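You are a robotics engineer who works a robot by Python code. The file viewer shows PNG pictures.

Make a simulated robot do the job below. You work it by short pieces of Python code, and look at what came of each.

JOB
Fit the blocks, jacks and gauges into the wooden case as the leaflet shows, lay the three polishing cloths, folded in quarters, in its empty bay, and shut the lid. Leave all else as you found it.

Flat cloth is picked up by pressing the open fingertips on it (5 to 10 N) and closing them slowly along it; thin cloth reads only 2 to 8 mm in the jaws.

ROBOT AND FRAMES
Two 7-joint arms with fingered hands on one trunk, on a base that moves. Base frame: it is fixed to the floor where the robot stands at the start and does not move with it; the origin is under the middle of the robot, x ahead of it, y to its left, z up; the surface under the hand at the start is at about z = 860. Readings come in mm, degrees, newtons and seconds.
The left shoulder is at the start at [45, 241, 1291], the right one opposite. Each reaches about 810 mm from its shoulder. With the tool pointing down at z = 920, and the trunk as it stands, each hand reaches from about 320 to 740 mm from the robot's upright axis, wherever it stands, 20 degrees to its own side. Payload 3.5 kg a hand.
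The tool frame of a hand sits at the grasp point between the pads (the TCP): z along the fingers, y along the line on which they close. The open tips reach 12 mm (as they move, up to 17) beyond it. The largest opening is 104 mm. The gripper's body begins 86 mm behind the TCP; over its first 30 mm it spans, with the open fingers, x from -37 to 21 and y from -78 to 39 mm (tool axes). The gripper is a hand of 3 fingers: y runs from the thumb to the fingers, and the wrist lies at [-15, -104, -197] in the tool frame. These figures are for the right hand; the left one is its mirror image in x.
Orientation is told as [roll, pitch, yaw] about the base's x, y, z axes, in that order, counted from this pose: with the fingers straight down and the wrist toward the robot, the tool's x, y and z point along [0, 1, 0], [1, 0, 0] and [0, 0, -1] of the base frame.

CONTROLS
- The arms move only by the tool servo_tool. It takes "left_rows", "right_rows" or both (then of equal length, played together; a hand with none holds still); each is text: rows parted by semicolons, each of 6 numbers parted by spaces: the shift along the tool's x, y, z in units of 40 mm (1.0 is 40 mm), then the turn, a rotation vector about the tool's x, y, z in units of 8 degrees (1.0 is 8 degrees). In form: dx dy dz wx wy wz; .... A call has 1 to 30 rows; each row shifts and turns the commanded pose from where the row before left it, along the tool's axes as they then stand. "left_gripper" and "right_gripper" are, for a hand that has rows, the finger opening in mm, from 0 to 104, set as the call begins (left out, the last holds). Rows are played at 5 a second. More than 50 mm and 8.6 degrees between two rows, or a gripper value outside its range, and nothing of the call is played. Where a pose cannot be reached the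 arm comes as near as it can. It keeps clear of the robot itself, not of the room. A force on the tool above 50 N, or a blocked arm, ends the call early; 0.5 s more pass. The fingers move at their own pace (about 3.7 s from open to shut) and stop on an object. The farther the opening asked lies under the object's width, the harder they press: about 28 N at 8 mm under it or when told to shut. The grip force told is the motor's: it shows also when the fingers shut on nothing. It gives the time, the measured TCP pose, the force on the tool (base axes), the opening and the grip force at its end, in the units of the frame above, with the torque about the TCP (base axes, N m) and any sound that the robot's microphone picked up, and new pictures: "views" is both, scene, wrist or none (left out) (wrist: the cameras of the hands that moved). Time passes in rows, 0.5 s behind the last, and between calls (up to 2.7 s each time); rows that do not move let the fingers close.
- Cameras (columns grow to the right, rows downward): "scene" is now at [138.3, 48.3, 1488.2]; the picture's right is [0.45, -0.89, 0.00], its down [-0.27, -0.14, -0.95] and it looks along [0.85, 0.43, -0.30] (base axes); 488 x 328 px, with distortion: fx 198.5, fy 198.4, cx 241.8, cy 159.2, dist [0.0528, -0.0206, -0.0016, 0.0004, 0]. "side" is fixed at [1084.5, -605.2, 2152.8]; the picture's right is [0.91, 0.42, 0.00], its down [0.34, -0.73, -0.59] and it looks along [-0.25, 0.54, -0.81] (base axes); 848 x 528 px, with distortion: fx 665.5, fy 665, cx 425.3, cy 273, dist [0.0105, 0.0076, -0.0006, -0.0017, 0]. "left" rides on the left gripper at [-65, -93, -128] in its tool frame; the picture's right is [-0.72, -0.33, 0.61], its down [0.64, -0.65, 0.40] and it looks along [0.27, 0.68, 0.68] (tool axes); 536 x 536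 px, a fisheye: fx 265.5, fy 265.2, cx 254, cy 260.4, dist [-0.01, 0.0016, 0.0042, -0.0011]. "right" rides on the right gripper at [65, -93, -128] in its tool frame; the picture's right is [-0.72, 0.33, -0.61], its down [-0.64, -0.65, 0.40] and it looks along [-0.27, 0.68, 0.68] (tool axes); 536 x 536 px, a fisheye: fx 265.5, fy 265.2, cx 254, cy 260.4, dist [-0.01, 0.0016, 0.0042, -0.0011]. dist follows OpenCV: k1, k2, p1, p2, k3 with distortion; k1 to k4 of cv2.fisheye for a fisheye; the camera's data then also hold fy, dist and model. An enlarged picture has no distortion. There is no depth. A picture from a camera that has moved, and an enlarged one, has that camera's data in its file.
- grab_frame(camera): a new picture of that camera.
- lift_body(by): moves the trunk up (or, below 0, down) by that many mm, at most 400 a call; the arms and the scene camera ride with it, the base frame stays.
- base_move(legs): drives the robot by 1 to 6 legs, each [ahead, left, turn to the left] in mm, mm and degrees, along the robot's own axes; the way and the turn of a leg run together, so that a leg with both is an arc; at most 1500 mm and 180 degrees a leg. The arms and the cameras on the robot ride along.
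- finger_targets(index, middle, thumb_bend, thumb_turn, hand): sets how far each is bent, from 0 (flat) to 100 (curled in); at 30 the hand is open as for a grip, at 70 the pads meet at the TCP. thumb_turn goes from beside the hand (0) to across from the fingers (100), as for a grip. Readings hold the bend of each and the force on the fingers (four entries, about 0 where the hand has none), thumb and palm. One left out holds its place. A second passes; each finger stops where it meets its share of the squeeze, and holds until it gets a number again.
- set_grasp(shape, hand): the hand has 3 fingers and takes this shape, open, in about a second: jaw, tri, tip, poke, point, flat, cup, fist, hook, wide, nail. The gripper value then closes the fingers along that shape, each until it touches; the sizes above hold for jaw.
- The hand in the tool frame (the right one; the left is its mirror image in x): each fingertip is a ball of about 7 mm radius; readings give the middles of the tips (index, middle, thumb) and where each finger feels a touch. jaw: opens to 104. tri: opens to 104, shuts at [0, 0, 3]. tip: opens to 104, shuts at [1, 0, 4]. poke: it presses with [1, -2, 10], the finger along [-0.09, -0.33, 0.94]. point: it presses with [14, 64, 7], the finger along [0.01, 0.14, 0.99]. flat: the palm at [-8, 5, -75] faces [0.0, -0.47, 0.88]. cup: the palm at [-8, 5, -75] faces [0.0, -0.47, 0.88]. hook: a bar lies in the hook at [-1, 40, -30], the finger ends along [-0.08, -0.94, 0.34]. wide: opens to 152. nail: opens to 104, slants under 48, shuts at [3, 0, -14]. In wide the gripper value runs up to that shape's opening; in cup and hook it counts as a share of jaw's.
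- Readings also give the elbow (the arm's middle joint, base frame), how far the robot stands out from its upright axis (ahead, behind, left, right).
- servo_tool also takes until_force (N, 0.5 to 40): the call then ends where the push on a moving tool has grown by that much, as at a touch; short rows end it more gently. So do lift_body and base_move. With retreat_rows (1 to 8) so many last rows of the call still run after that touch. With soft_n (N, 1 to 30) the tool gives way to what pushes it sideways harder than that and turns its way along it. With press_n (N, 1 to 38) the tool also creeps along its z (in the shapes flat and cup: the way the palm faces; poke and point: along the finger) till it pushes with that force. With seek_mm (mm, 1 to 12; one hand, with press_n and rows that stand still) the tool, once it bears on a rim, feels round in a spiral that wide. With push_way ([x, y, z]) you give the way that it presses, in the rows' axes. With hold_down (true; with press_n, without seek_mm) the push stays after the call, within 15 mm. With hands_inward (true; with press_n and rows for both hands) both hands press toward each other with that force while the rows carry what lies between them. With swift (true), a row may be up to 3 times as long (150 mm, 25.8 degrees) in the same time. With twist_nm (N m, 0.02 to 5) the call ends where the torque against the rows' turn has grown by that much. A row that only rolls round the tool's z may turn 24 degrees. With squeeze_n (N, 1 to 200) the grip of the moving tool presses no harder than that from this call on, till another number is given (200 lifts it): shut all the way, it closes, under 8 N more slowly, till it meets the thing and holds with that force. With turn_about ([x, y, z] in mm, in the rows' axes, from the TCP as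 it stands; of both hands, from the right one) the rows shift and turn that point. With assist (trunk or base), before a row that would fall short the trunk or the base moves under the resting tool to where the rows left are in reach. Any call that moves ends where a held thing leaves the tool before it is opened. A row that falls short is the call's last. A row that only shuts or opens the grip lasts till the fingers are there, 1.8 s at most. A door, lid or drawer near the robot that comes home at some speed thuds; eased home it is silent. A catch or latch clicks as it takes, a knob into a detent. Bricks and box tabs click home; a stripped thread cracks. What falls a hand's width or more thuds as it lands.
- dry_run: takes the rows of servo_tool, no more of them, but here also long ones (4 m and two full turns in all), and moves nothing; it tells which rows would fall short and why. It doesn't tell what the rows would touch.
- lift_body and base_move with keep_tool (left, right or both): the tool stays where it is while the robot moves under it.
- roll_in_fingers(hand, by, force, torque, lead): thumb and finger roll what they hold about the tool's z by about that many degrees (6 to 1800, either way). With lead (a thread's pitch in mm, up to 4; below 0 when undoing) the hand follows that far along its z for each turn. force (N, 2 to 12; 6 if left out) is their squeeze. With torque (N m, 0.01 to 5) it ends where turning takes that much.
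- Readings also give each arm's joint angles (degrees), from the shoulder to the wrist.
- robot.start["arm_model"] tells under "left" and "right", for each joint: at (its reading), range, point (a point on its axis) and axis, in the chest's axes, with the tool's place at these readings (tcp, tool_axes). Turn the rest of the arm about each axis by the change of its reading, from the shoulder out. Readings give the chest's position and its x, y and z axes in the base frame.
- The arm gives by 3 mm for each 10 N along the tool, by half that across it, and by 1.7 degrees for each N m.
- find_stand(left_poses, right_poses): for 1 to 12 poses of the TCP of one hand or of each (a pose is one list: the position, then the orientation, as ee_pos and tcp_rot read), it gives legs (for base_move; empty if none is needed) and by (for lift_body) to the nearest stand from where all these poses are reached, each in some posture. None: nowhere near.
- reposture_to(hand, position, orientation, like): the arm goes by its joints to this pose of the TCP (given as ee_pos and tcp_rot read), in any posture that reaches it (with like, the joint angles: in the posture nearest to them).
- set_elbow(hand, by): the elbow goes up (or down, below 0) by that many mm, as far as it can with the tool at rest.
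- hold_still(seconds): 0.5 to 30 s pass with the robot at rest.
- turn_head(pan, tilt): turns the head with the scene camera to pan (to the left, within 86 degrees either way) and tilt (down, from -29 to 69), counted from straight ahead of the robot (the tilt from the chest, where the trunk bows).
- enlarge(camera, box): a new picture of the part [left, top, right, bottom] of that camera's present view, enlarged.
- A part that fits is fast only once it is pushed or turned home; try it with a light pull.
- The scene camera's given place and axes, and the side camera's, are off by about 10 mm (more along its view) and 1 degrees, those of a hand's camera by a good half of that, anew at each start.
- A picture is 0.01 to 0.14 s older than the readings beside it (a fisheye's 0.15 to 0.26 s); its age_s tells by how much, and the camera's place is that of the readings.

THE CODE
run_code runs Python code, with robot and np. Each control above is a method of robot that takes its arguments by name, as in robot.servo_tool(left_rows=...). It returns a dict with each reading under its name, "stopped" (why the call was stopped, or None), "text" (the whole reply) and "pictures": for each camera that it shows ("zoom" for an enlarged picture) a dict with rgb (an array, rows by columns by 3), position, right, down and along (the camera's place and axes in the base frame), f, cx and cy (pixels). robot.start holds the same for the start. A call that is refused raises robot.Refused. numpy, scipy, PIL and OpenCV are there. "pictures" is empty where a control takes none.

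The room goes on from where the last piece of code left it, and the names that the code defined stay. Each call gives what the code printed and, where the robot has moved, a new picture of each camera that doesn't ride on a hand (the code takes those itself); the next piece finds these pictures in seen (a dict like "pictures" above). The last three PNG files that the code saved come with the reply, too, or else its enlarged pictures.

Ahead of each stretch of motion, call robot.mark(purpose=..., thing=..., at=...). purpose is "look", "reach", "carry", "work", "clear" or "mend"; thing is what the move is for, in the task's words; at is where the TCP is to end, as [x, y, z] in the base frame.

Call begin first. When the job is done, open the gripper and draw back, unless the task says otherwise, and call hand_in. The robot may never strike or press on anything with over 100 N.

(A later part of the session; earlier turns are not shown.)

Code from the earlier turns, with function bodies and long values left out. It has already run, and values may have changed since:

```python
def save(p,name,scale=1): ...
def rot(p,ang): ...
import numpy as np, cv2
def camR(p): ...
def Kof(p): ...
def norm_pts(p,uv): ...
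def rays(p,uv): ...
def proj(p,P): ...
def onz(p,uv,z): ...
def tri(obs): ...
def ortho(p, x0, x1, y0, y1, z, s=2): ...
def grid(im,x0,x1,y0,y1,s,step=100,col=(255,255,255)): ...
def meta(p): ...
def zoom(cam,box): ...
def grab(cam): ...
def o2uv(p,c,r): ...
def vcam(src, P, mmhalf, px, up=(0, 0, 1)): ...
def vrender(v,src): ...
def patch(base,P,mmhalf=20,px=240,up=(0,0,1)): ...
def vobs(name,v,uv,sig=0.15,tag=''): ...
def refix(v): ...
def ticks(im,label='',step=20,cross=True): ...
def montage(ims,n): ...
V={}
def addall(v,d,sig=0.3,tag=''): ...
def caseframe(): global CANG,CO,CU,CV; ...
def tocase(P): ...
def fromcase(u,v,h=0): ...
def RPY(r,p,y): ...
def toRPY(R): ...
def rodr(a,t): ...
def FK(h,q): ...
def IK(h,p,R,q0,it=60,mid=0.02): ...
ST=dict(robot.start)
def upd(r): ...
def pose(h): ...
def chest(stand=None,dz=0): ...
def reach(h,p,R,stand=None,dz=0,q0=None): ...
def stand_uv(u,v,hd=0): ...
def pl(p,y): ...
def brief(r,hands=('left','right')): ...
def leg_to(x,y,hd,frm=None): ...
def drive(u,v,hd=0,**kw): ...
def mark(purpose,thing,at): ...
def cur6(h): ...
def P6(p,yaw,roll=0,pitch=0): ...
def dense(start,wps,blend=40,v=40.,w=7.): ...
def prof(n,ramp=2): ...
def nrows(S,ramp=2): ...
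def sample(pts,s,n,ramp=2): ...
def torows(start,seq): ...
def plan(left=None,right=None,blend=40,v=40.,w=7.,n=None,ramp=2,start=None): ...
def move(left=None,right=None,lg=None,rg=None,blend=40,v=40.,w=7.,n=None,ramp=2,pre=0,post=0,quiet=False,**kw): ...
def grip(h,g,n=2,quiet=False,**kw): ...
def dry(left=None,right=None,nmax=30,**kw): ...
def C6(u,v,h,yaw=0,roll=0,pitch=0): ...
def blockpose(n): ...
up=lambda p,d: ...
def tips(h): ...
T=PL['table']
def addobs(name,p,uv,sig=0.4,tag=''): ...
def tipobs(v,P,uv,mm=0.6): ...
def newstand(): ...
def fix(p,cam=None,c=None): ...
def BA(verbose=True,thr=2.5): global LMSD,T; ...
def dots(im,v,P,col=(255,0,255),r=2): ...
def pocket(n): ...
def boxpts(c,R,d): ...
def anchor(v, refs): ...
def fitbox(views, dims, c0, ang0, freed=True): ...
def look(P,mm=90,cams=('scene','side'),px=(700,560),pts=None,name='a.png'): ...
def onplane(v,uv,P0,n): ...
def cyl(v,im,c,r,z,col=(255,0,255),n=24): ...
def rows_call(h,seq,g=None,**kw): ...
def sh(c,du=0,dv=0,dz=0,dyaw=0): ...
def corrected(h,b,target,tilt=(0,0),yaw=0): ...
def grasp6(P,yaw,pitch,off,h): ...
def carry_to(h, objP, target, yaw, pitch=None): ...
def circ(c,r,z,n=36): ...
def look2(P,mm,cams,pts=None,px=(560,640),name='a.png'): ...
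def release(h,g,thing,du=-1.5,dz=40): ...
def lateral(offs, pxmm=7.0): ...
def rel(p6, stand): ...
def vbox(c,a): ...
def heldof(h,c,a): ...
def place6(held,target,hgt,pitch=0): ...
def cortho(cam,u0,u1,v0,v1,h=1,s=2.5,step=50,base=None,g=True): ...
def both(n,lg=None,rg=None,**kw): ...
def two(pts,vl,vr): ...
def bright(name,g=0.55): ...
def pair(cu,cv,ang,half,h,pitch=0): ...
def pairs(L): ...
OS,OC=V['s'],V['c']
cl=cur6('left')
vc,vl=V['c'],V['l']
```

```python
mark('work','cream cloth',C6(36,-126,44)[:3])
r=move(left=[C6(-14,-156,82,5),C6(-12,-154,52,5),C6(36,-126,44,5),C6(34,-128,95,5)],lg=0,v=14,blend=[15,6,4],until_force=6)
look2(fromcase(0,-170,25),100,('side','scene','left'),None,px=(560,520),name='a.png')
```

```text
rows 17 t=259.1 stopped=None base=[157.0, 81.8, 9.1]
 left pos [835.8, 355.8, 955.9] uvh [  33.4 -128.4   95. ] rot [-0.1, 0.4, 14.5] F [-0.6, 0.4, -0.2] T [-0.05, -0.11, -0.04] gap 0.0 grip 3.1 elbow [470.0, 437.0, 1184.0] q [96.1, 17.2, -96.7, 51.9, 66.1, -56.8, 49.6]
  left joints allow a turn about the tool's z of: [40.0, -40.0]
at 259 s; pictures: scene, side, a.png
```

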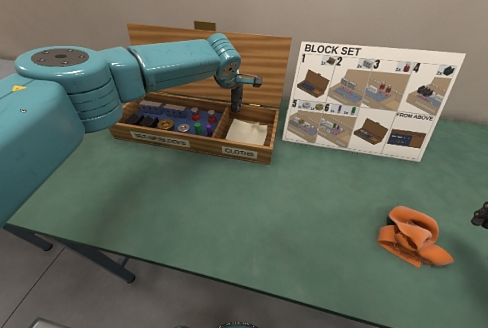

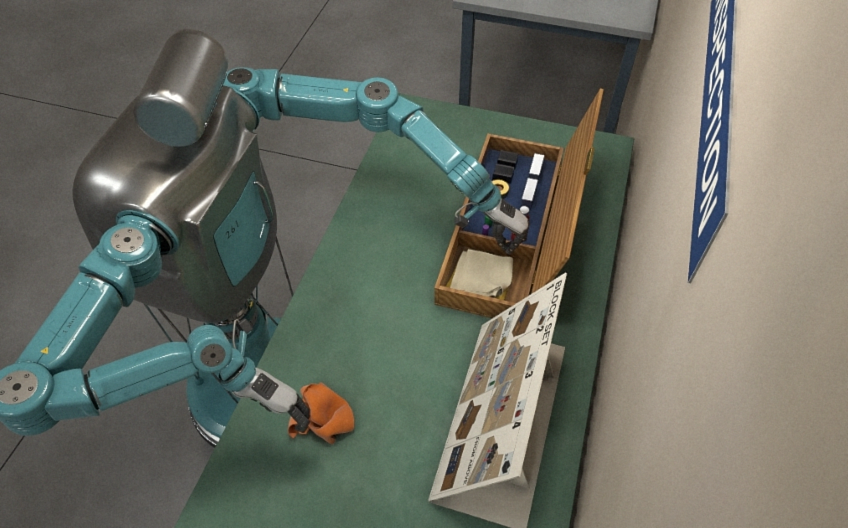

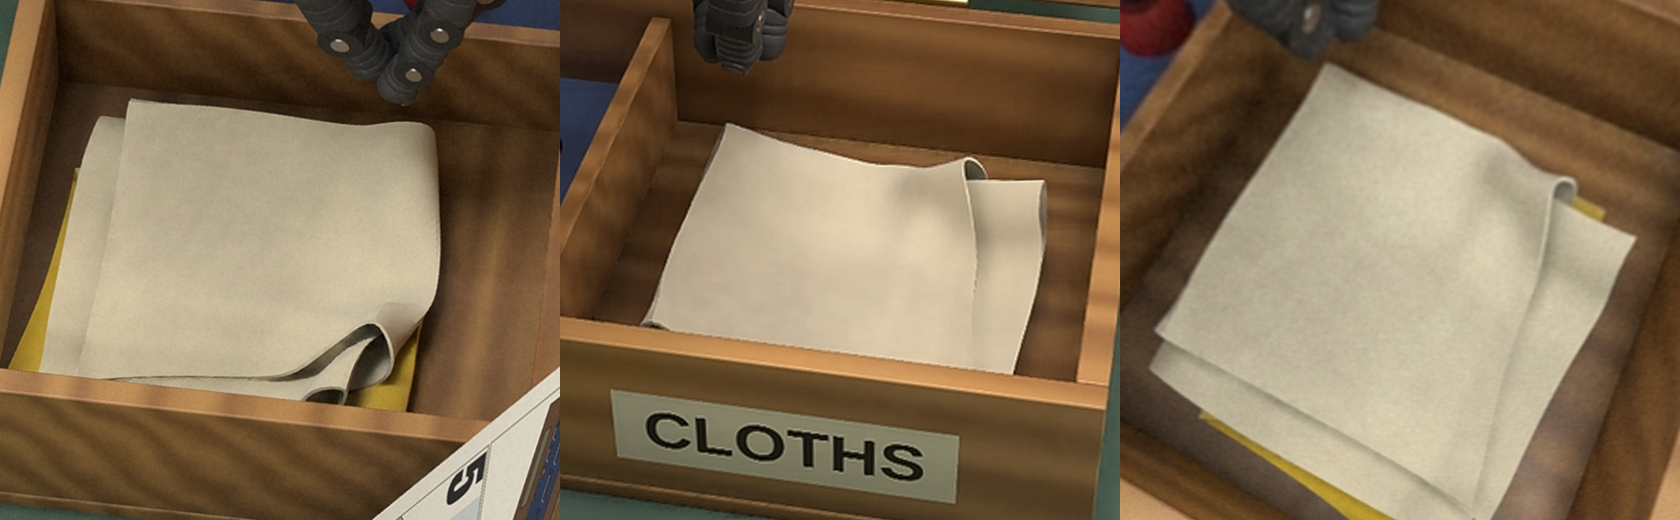

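```python
look2(fromcase(-285,-645,12),70,('right',),None,px=(800,700),name='a.png'); OR2=V['r']
im=np.hstack([OR2['rgb'],OS['rgb'][50:750]]); save(im,'a.png'); bright('a.png',0.7)
for n,(a,b) in dict(lobetop=((235,420),(640,322)),lobeL=((380,455),(470,335))).items():
    X,e=tri([(OS,a),(OC,b)]); print(n,tocase(X),e)
print(tocase(onz(OS,[(218,538),(192,470),(275,505),(345,542),(282,516),(535,712)],T+2)))
```

```text
lobetop [-301.  -656.4   31.4] [3.5, 3.5]
lobeL [-270.4 -638.9   24.1] [0.7, 0.7]
[[-292.1 -669.     2. ]
 [-307.4 -659.6    2. ]
 [-287.3 -654.7    2. ]
 [-269.2 -652.     2. ]
 [-284.3 -655.8    2. ]
 [-210.2 -658.     2. ]]
at 259 s; pictures: a.png
```

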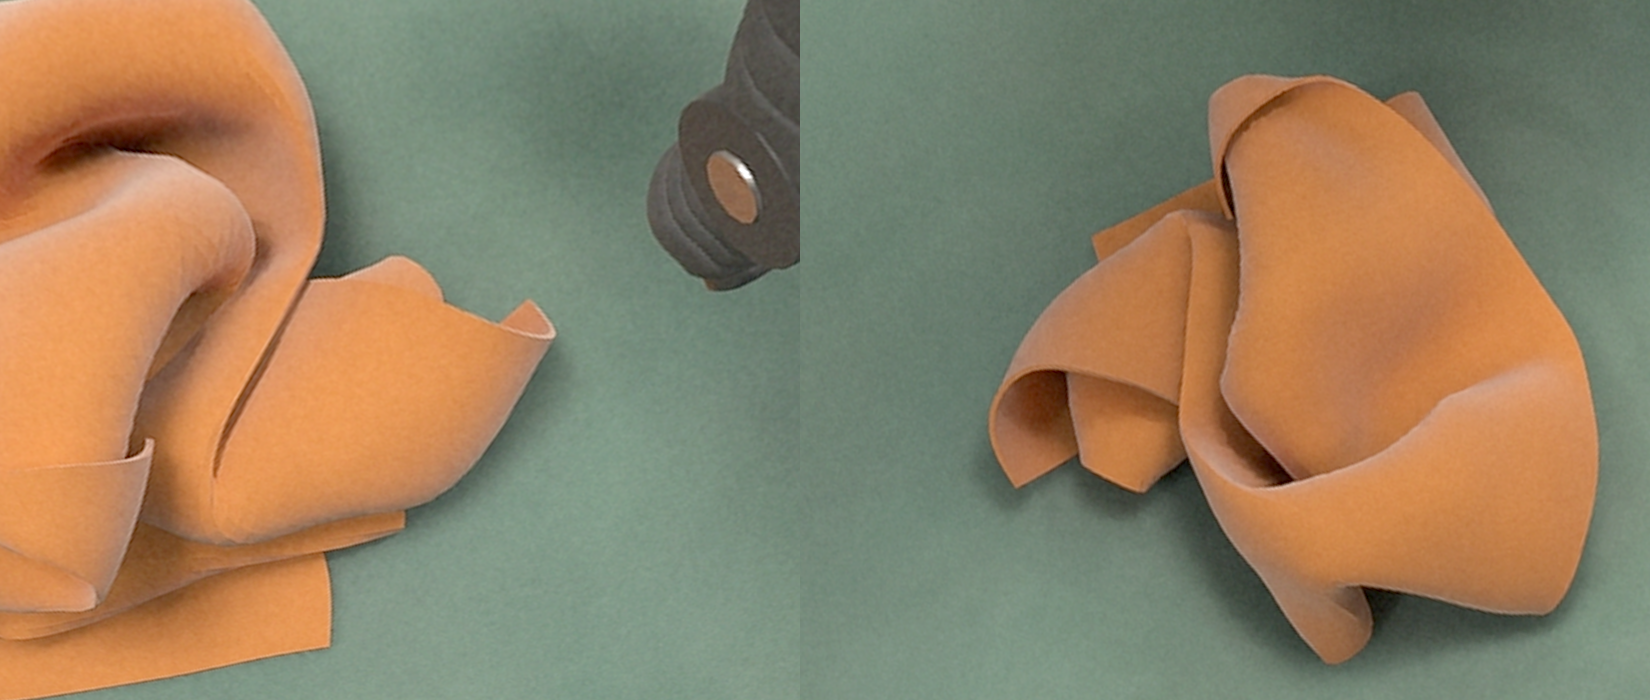

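```python
gb=C6(-295,-664,16,-20); cl=cur6('left')
mark('reach','orange cloth',gb[:3])
r=move(right=[up(gb,45),gb],left=[sh(cl,-30,0,30),C6(-240,-170,150,-25)],rg=40,lg=34,v=36,blend=25)
r=grip('right',40,n=3,press_n=4)
look2(fromcase(-292,-660,12),60,('right','side'),None,px=(600,500),name='a.png')
```

```text
rows 11 t=261.7 stopped=None base=[157.0, 81.8, 9.1]
 left pos [571.7, 273.1, 1009.3] uvh [-240.4 -169.   148.4] rot [0.4, -0.1, -16.4] F [-0.2, 0.9, -0.4] T [-0.12, -0.05, -0.05] gap 34.0 grip 0.1 elbow [365.0, 572.0, 1228.0] q [107.2, 49.7, -98.4, 132.1, 60.6, -66.5, 64.6]
 right pos [595.3, -225.2, 876.9] uvh [-294.6 -664.9   16. ] rot [0.1, -0.2, -10.9] F [-0.1, 0.6, 0.0] T [-0.08, 0.0, -0.03] gap 40.0 grip 0.1 elbow [345.0, -437.0, 1178.0] q [72.9, 88.0, -95.6, 136.9, -153.6, 64.4, -90.9]
  left joints allow a turn about the tool's z of: [220.0, -150.0]
  right joints allow a turn about the tool's z of: [300.0, -40.0]
t=262.6 stopped=None base=[157.0, 81.8, 9.1]
 right pos [595.7, -225.0, 871.9] uvh [-294.2 -664.7   11. ] rot [0.1, -0.2, -10.9] F [-0.2, 0.9, 0.5] T [-0.12, 0.01, -0.05] gap 40.0 grip 0.0 elbow [347.0, -436.0, 1176.0] q [72.3, 87.5, -96.0, 136.4, -154.6, 64.0, -90.2]
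  left_mean force: [-0.03, 0.86, -0.49]
  right_mean force: [-0.23, 0.73, 0.17]
  right joints allow a turn about the tool's z of: [300.0, -40.0]
  tips [[5.7, 27.4, 3.9], [-12.0, 26.7, 4.2], [-0.2, -28.3, 2.9]] ff [0.1, 0.0, 0.0, 0.0, 0.0, 0.1]
at 263 s; pictures: scene, side, a.png
```

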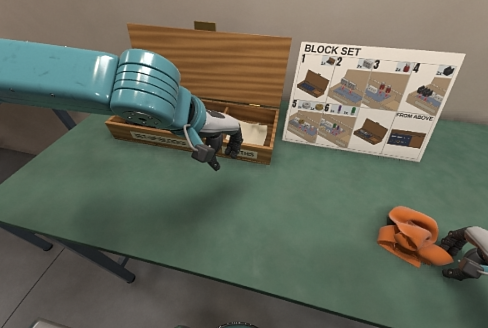

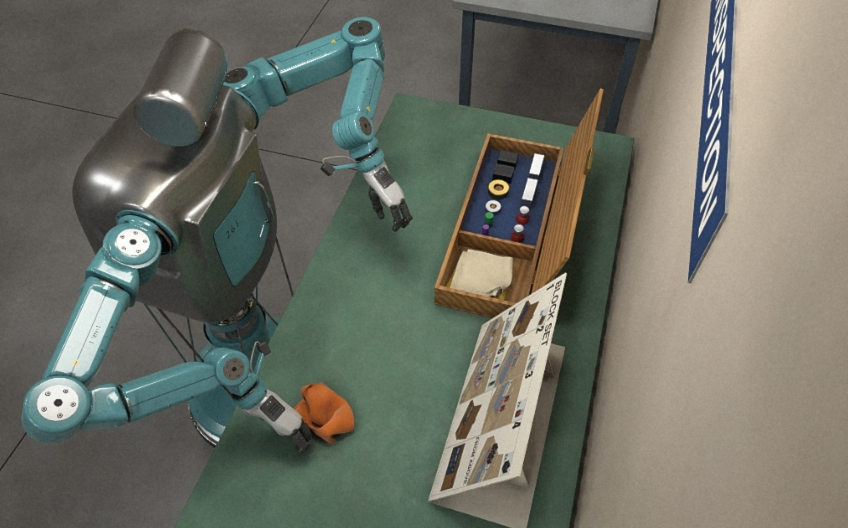

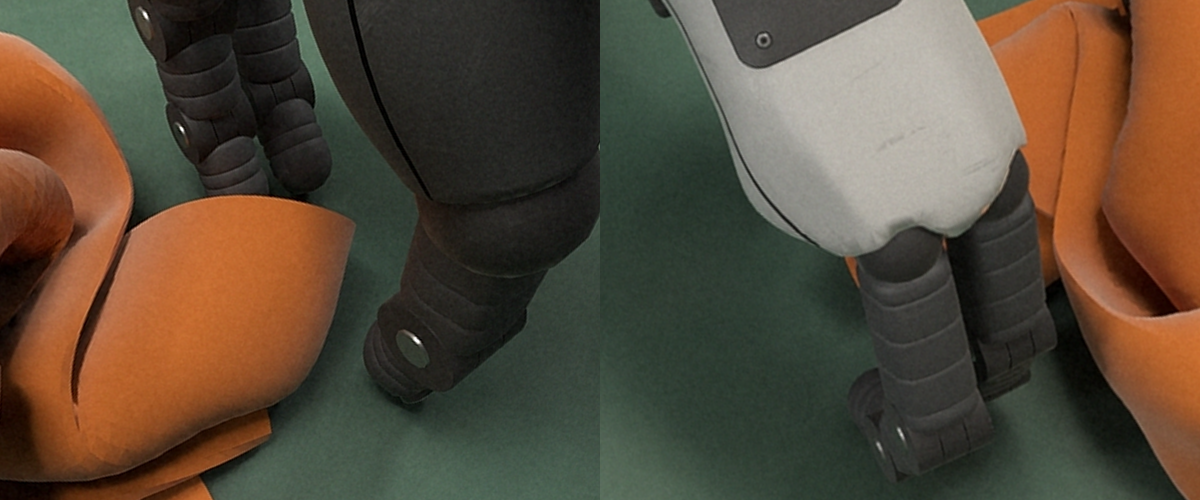

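```python
import inspect
print(ST.keys())
print(cur6('right'), cur6('left'))
```

```text
dict_keys(['stopped', 'text', 't', 'left_ee_pos', 'left_tcp_rot', 'left_wrist_force', 'left_wrist_torque', 'left_finger_gap', 'left_grip_force', 'left_shape', 'left_bend', 'left_finger forces', 'left_fingertips', 'left_joint angles', 'left_elbow', 'right_ee_pos', 'right_tcp_rot', 'right_wrist_force', 'right_wrist_torque', 'right_finger_gap', 'right_grip_force', 'right_shape', 'right_bend', 'right_finger forces', 'right_fingertips', 'right_joint angles', 'right_elbow', 'trunk travel left (down, up)', 'robot x, y, heading', 'stands out', 'chest position', 'chest axes', 'head pan, tilt', 'pictures', 'arm_model', "right joints allow a turn about the tool's z of", 'left_mean force', 'right_mean force', 'right_touch', "left joints allow a turn about the tool's z of", 'left_touch', 'stopped in row 7 (left hand)'])
[ 595.7 -225.   871.9    0.1   -0.2  -10.9] [ 572.   273.1 1009.1    0.3    0.   -16.3]
at 263 s; pictures: none, as the robot has not moved
```

```python
a=cortho('side',-440,-120,-800,-450,h=5,s=2.2); b=cortho('scene',-440,-120,-800,-450,h=5,s=2.2)
save(np.hstack([a,b]),'a.png')
r=grab('right'); l=grab('left'); save(np.hstack([r['rgb'],l['rgb']]),'b.png')
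save(grab('side')['rgb'],'c.png')
```

```text
at 263 s; pictures: a.png, b.png, c.png
```

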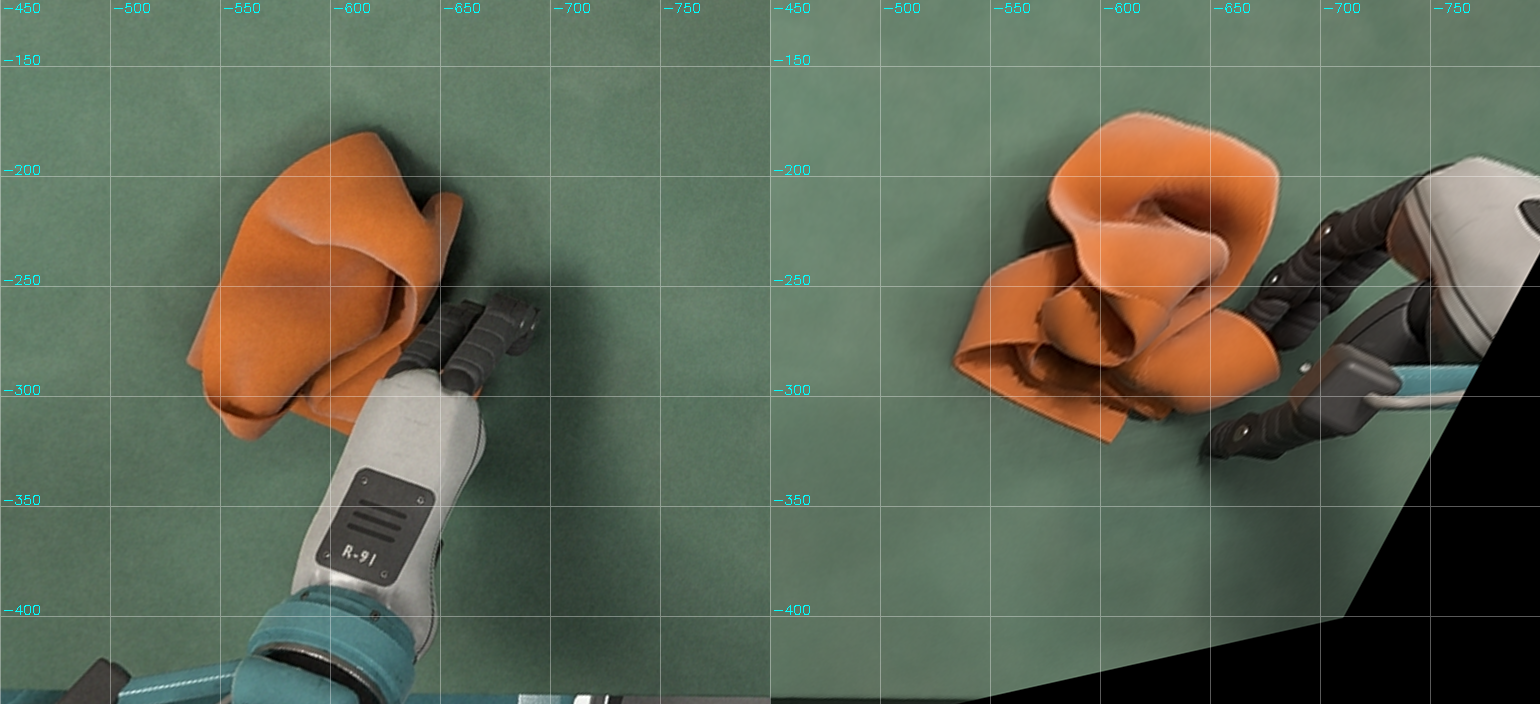

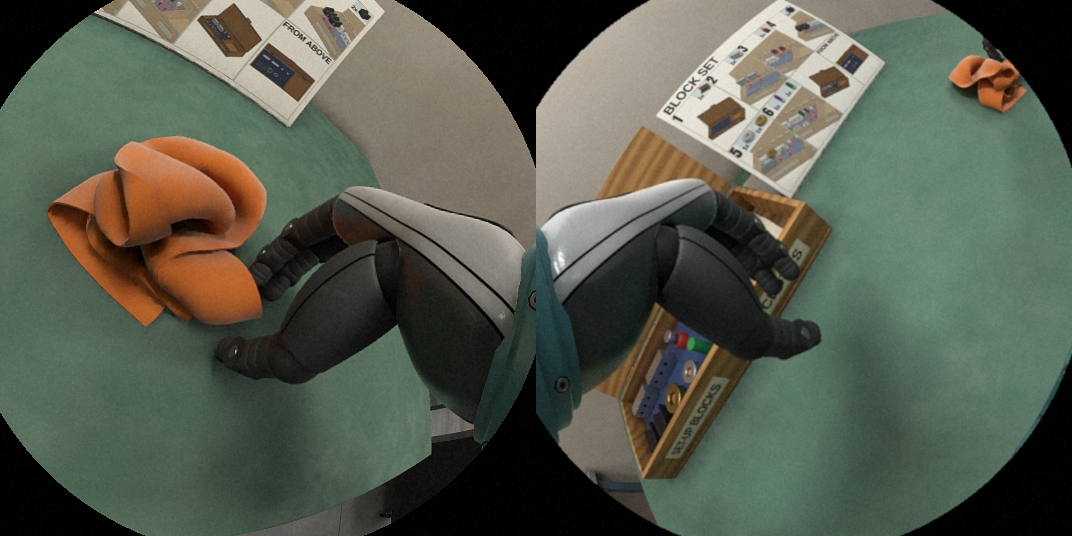

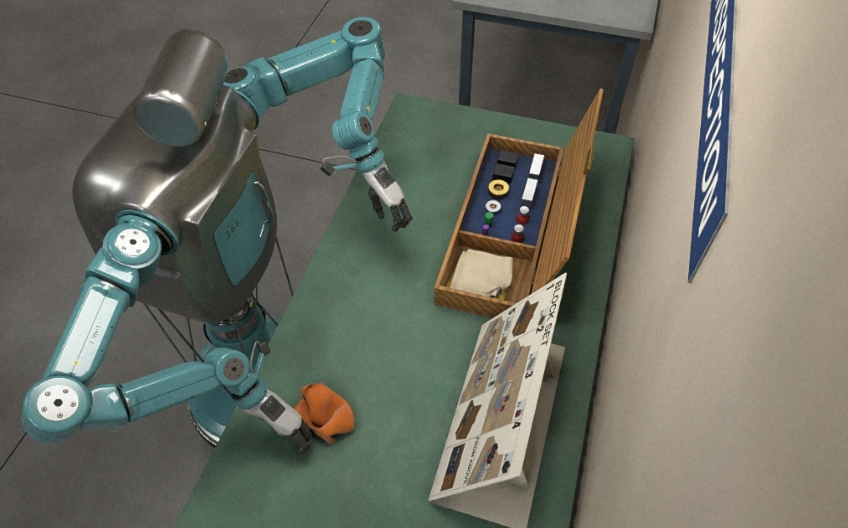

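```python
look2(fromcase(-290,-650,10),60,['right','scene'],px=(760,760))
print(tips('right'), [tocase(t) for t in tips('right')])
```

```text
[[ 623.7 -224.6  868.1]
 [ 619.7 -241.8  867.8]
 [ 567.9 -219.8  868.9]] [array([-266.5, -668.7,    7.2]), array([-273.1, -685.1,    6.9]), array([-320.8, -655.3,    8. ])]
at 263 s; pictures: a.png
```

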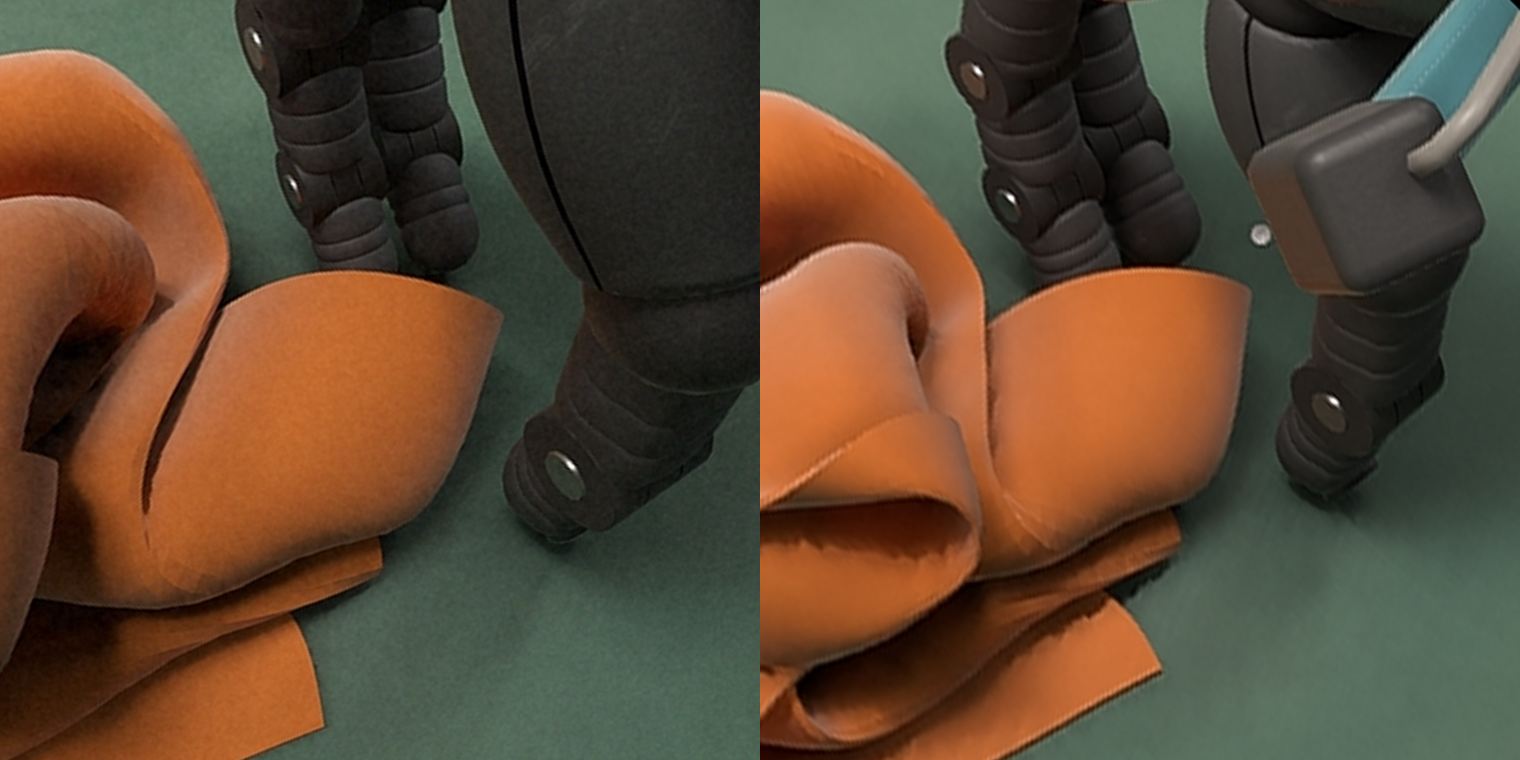

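```python
mark('work','orange cloth',cur6('right')[:3])
grip('right',0,n=9,press_n=5)
look2(fromcase(-290,-650,10),70,['right','scene'],px=(760,760))
```

```text
t=267.0 stopped=None base=[157.0, 81.8, 9.1]
 right pos [595.2, -224.7, 871.5] uvh [-294.6 -664.4   10.6] rot [0.1, -0.3, -10.8] F [-0.5, 0.1, 5.1] T [-0.08, 0.07, -0.02] gap 0.0 grip 27.9 elbow [348.0, -436.0, 1176.0] q [72.0, 87.5, -95.9, 136.4, -154.8, 63.9, -90.1]
  left_mean force: [0.03, 0.13, -0.6]
  right_mean force: [-0.32, 0.33, 4.13]
  right joints allow a turn about the tool's z of: [300.0, -40.0]
  tips [[6.8, 1.9, 3.8], [-11.5, -2.9, 2.9], [-2.7, -1.0, 2.8]] ff [0.0, 0.1, 0.0, 0.0, 0.1, 0.1]
at 267 s; pictures: scene, side, a.png
```

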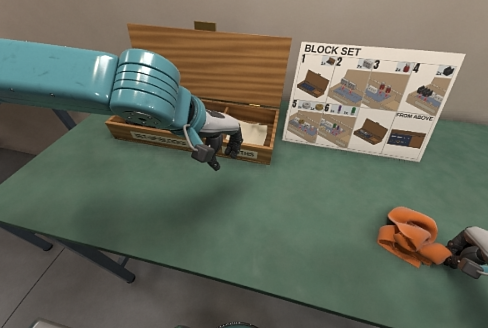

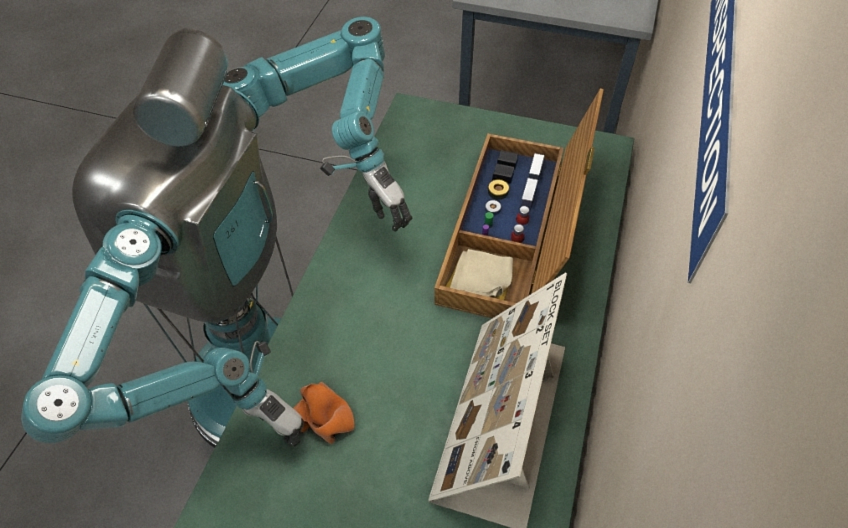

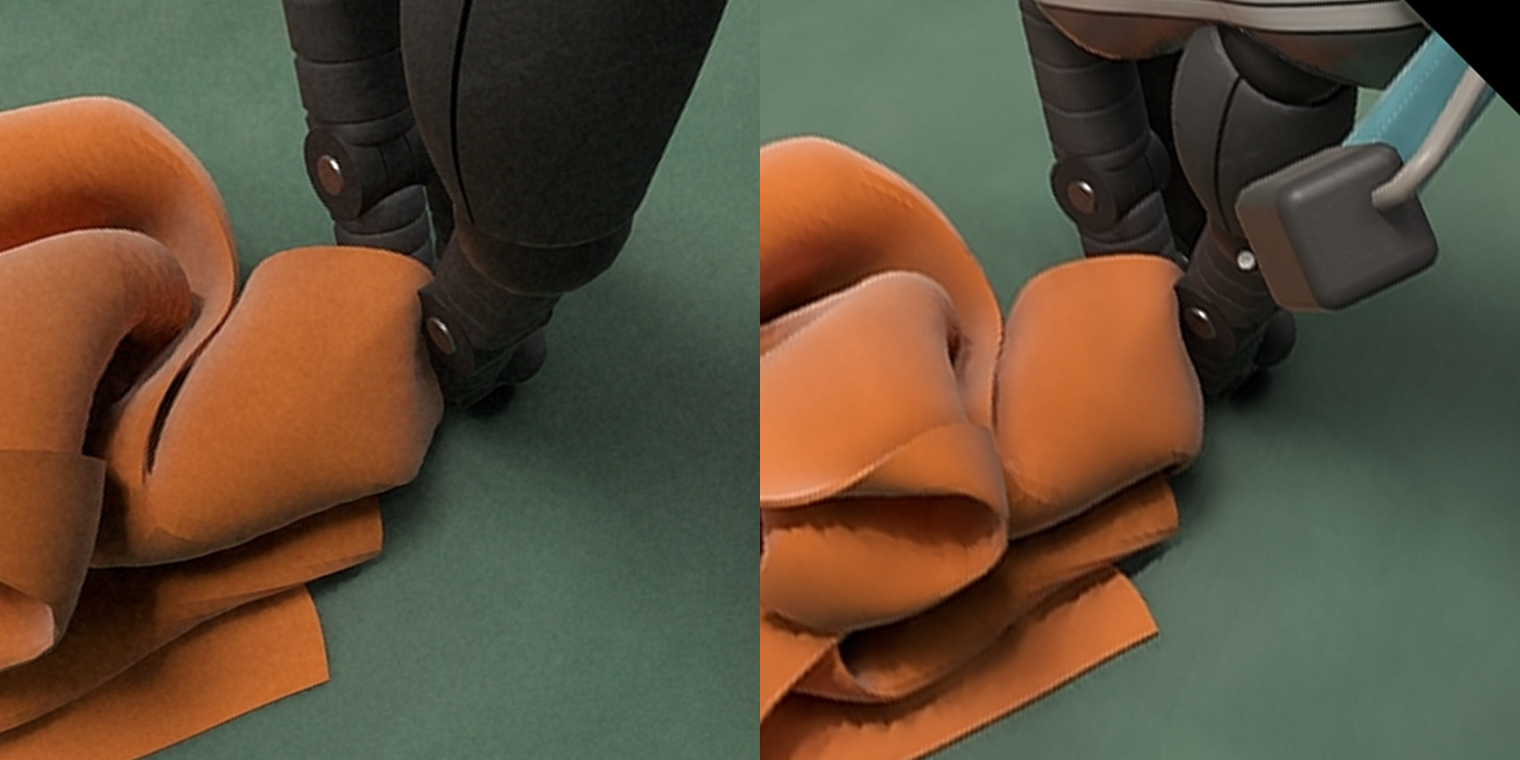

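```python
wp=[C6(-292,-660,60,-20),C6(-280,-620,200,-12,0,5),C6(-240,-480,385,0,0,15)]
dry(right=wp,nmax=25)
for p in [C6(-240,-480,385,0,0,15),C6(-240,-420,385,0,0,0),C6(-240,-420,385,0,0,-20),C6(-200,-420,385,0,0,-30)]:
    try: print(reach('right',p))
    except Exception as e: print('err',e)
```

```text
right waypoints at rows [3, 11, 24]
every row is in reach
right fingertips at the last pose, as now bent (base frame): [[621.0, -26.0, 1239.0], [620.0, -46.0, 1241.0], [620.0, -35.0, 1241.0]]
err reach() missing 1 required positional argument: 'R'
err reach() missing 1 required positional argument: 'R'
err reach() missing 1 required positional argument: 'R'
err reach() missing 1 required positional argument: 'R'
at 267 s; pictures: scene, side
```

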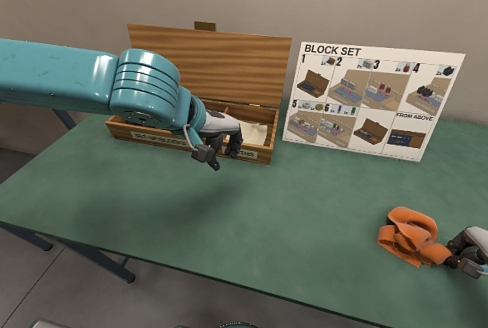

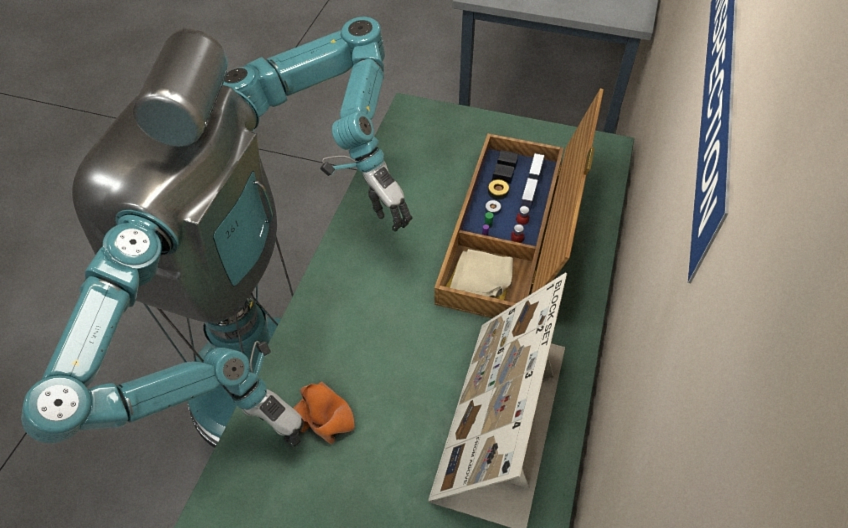

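```python
mark('work','orange cloth',wp[-1][:3])
move(right=[C6(-293,-662,40,-20),C6(-288,-645,110,-16,0,2)],v=22)
look2(fromcase(-285,-630,60),110,['right','scene'],px=(760,760))
```

```text
rows 7 t=268.9 stopped=None base=[157.0, 81.8, 9.1]
 right pos [599.0, -204.6, 968.9] uvh [-287.7 -645.1  108. ] rot [-0.3, 1.9, -7.4] F [-0.2, 0.5, 0.1] T [-0.09, -0.01, -0.03] gap 0.0 grip 28.3 elbow [345.0, -438.0, 1192.0] q [82.8, 89.0, -82.0, 141.8, -129.5, 75.3, -104.9]
  right joints allow a turn about the tool's z of: [300.0, -40.0]
at 269 s; pictures: scene, side, a.png
```

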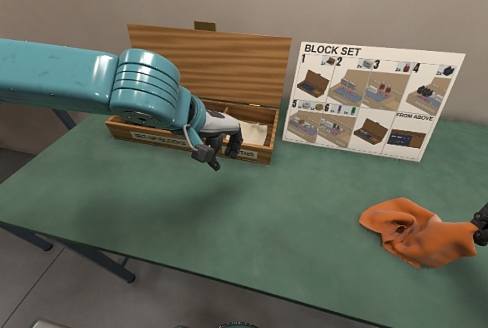

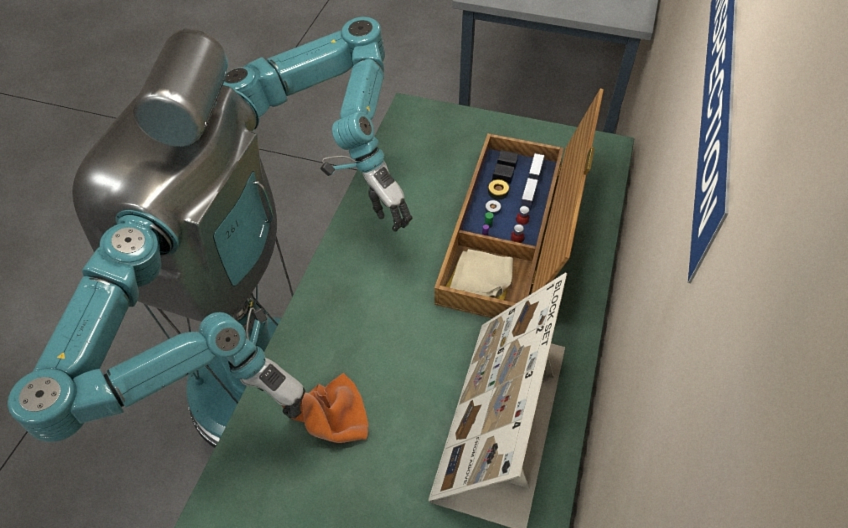

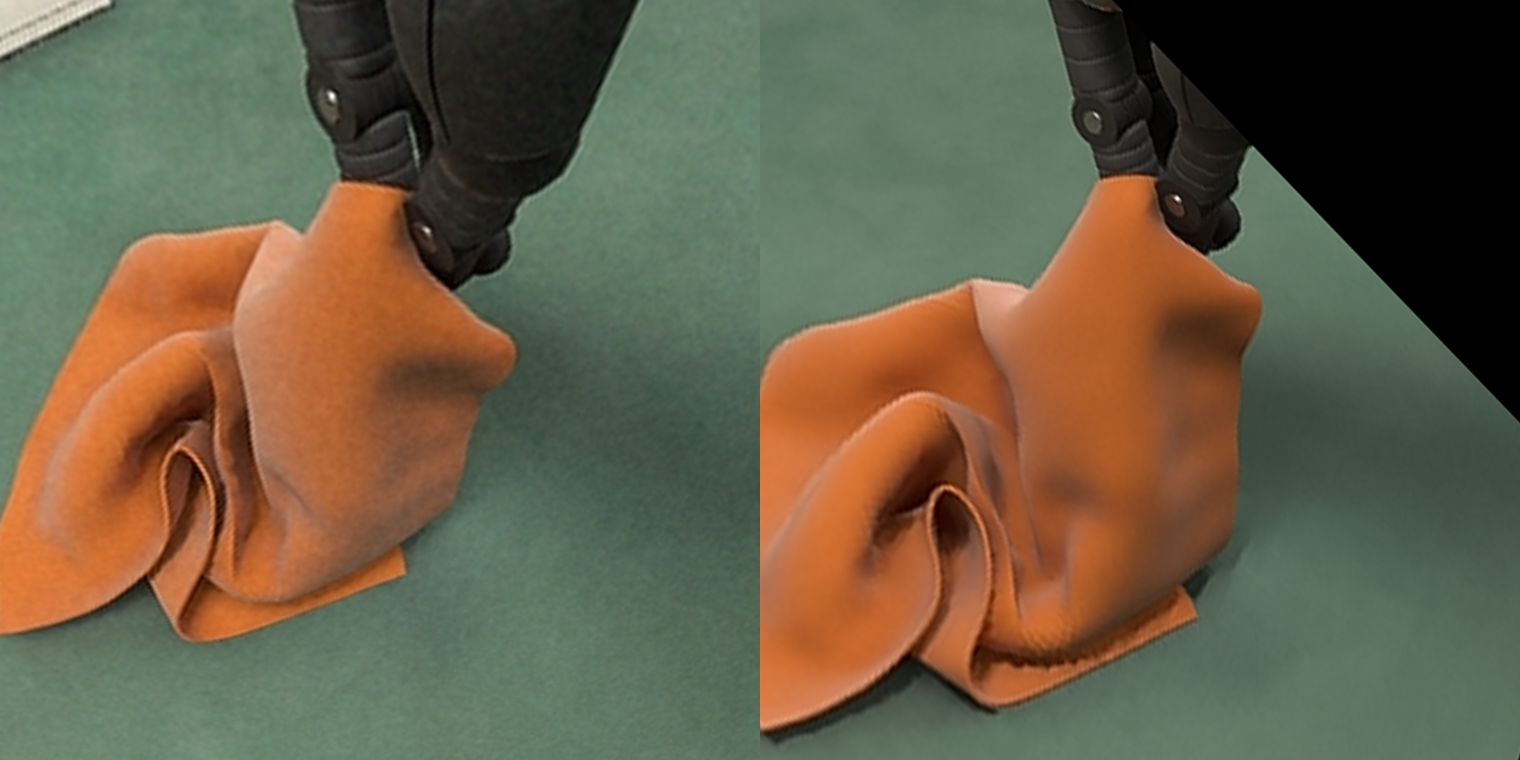

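```python
look2(fromcase(-260,-570,30),150,['right','scene'],px=(760,760))
look2(fromcase(-260,-570,30),150,['side','left'],px=(760,760),name='b.png')
```

```text
at 269 s; pictures: a.png, b.png
```

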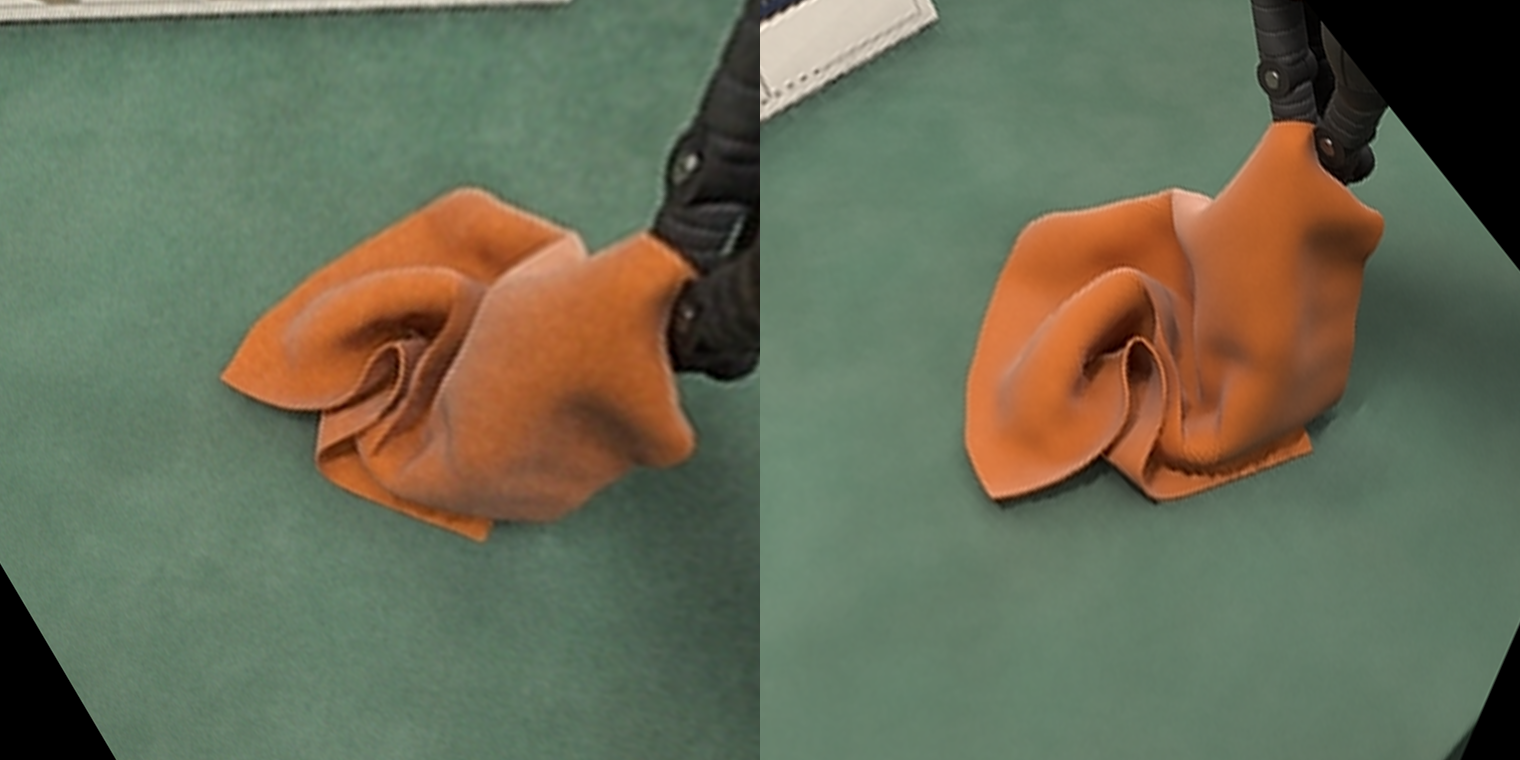

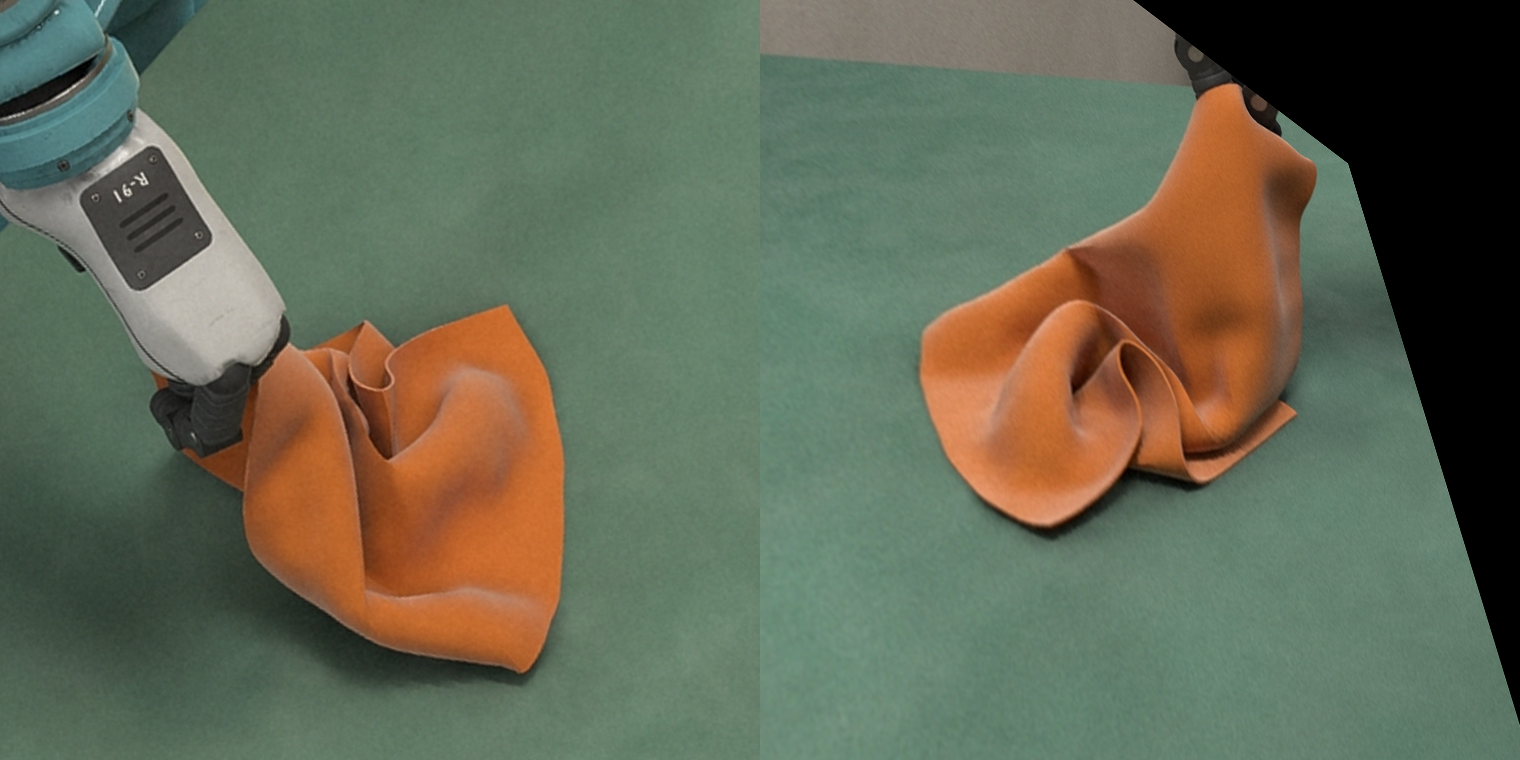

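```python
def T3(obs):
    X,e=tri([(V[k],np.array(uv,float)) for k,uv in obs]); return np.round(tocase(X),1),e
print('gamma',T3([('r',(221,379)),('c',(995-760,499)),('s',(507,305)),('l',(1050-760,526))]))
print('alpha',T3([('r',(486,541)),('c',(1311-760,451)),('l',(1297-760,415))]))
print('fold a',T3([('r',(317,464)),('c',(1155-760,498)),('s',(364,321)),('l',(1203-760,483))]))
print('back',T3([('r',(462,188)),('c',(1030-760,222)),('s',(522,672)),('l',(925-760,330))]))
print('kink',T3([('r',(573,233)),('c',(1172-760,190)),('s',(366,622)),('l',(1070-760,248))]))
a=cortho('side',-400,-100,-760,-430,h=5,s=2.2); b=cortho('scene',-400,-100,-760,-430,h=5,s=2.2)
save(np.hstack([a,b]),'a.png')
```

```text
gamma (array([-244.1, -501.7,    6.6]), [0.6, 0.7, 0.5, 0.8])
alpha (array([-319.7, -608.3,   -1.8]), [0.6, 0.6, 0.1])
fold a (array([-289. , -542.3,    5.8]), [3.5, 2.3, 1.5, 2.8])
back (array([-145.2, -626.7,    6.9]), [5.1, 0.9, 6.6, 1.2])
kink (array([-202.5, -659.6,   38.6]), [2.3, 1.3, 1.9, 3.1])
at 269 s; pictures: a.png
```

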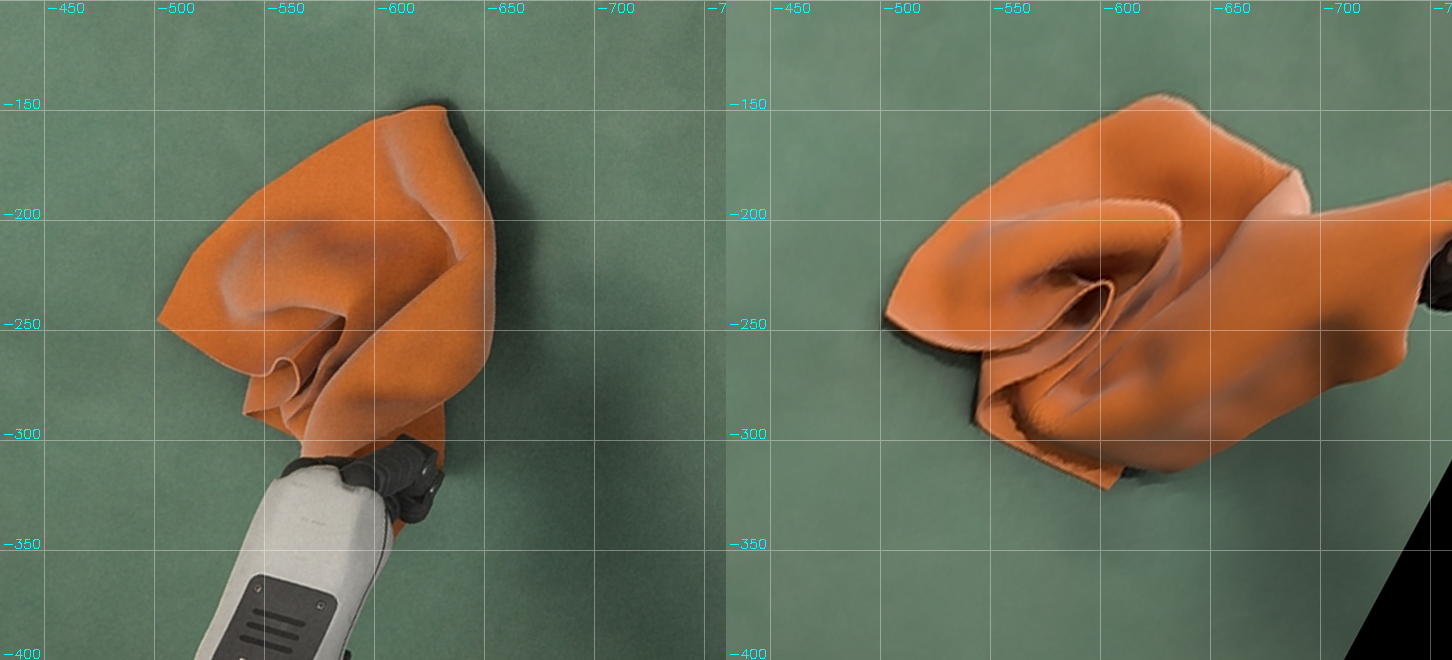

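```python
wl=[C6(-250,-400,110,-30),C6(-240,-523,55,-30),C6(-240,-523,13,-30)]
wr=[C6(-262,-700,85,-20),C6(-235,-750,30,-25)]
dry(left=wl,right=wr,nmax=25)
print(cur6('left'),ST['left_joint angles'],ST['left_elbow'],ST['chest position'])
```

```text
left waypoints at rows [13, 21, 26]
right waypoints at rows [11, 24]
every row is in reach
left fingertips at the last pose, as now bent (base frame): [[647.0, -91.0, 870.0], [653.0, -75.0, 870.0], [604.0, -68.0, 871.0]]
right fingertips at the last pose, as now bent (base frame): [[671.0, -294.0, 886.0], [661.0, -311.0, 887.0], [666.0, -301.0, 887.0]]
[ 571.8  273.2 1009.3    0.3    0.   -16.3] [107.2, 49.7, -98.3, 132.1, 60.7, -66.5, 64.5] [365.0, 572.0, 1228.0] [205.8, 88.3, 1199.1]
at 269 s; pictures: scene, side
```

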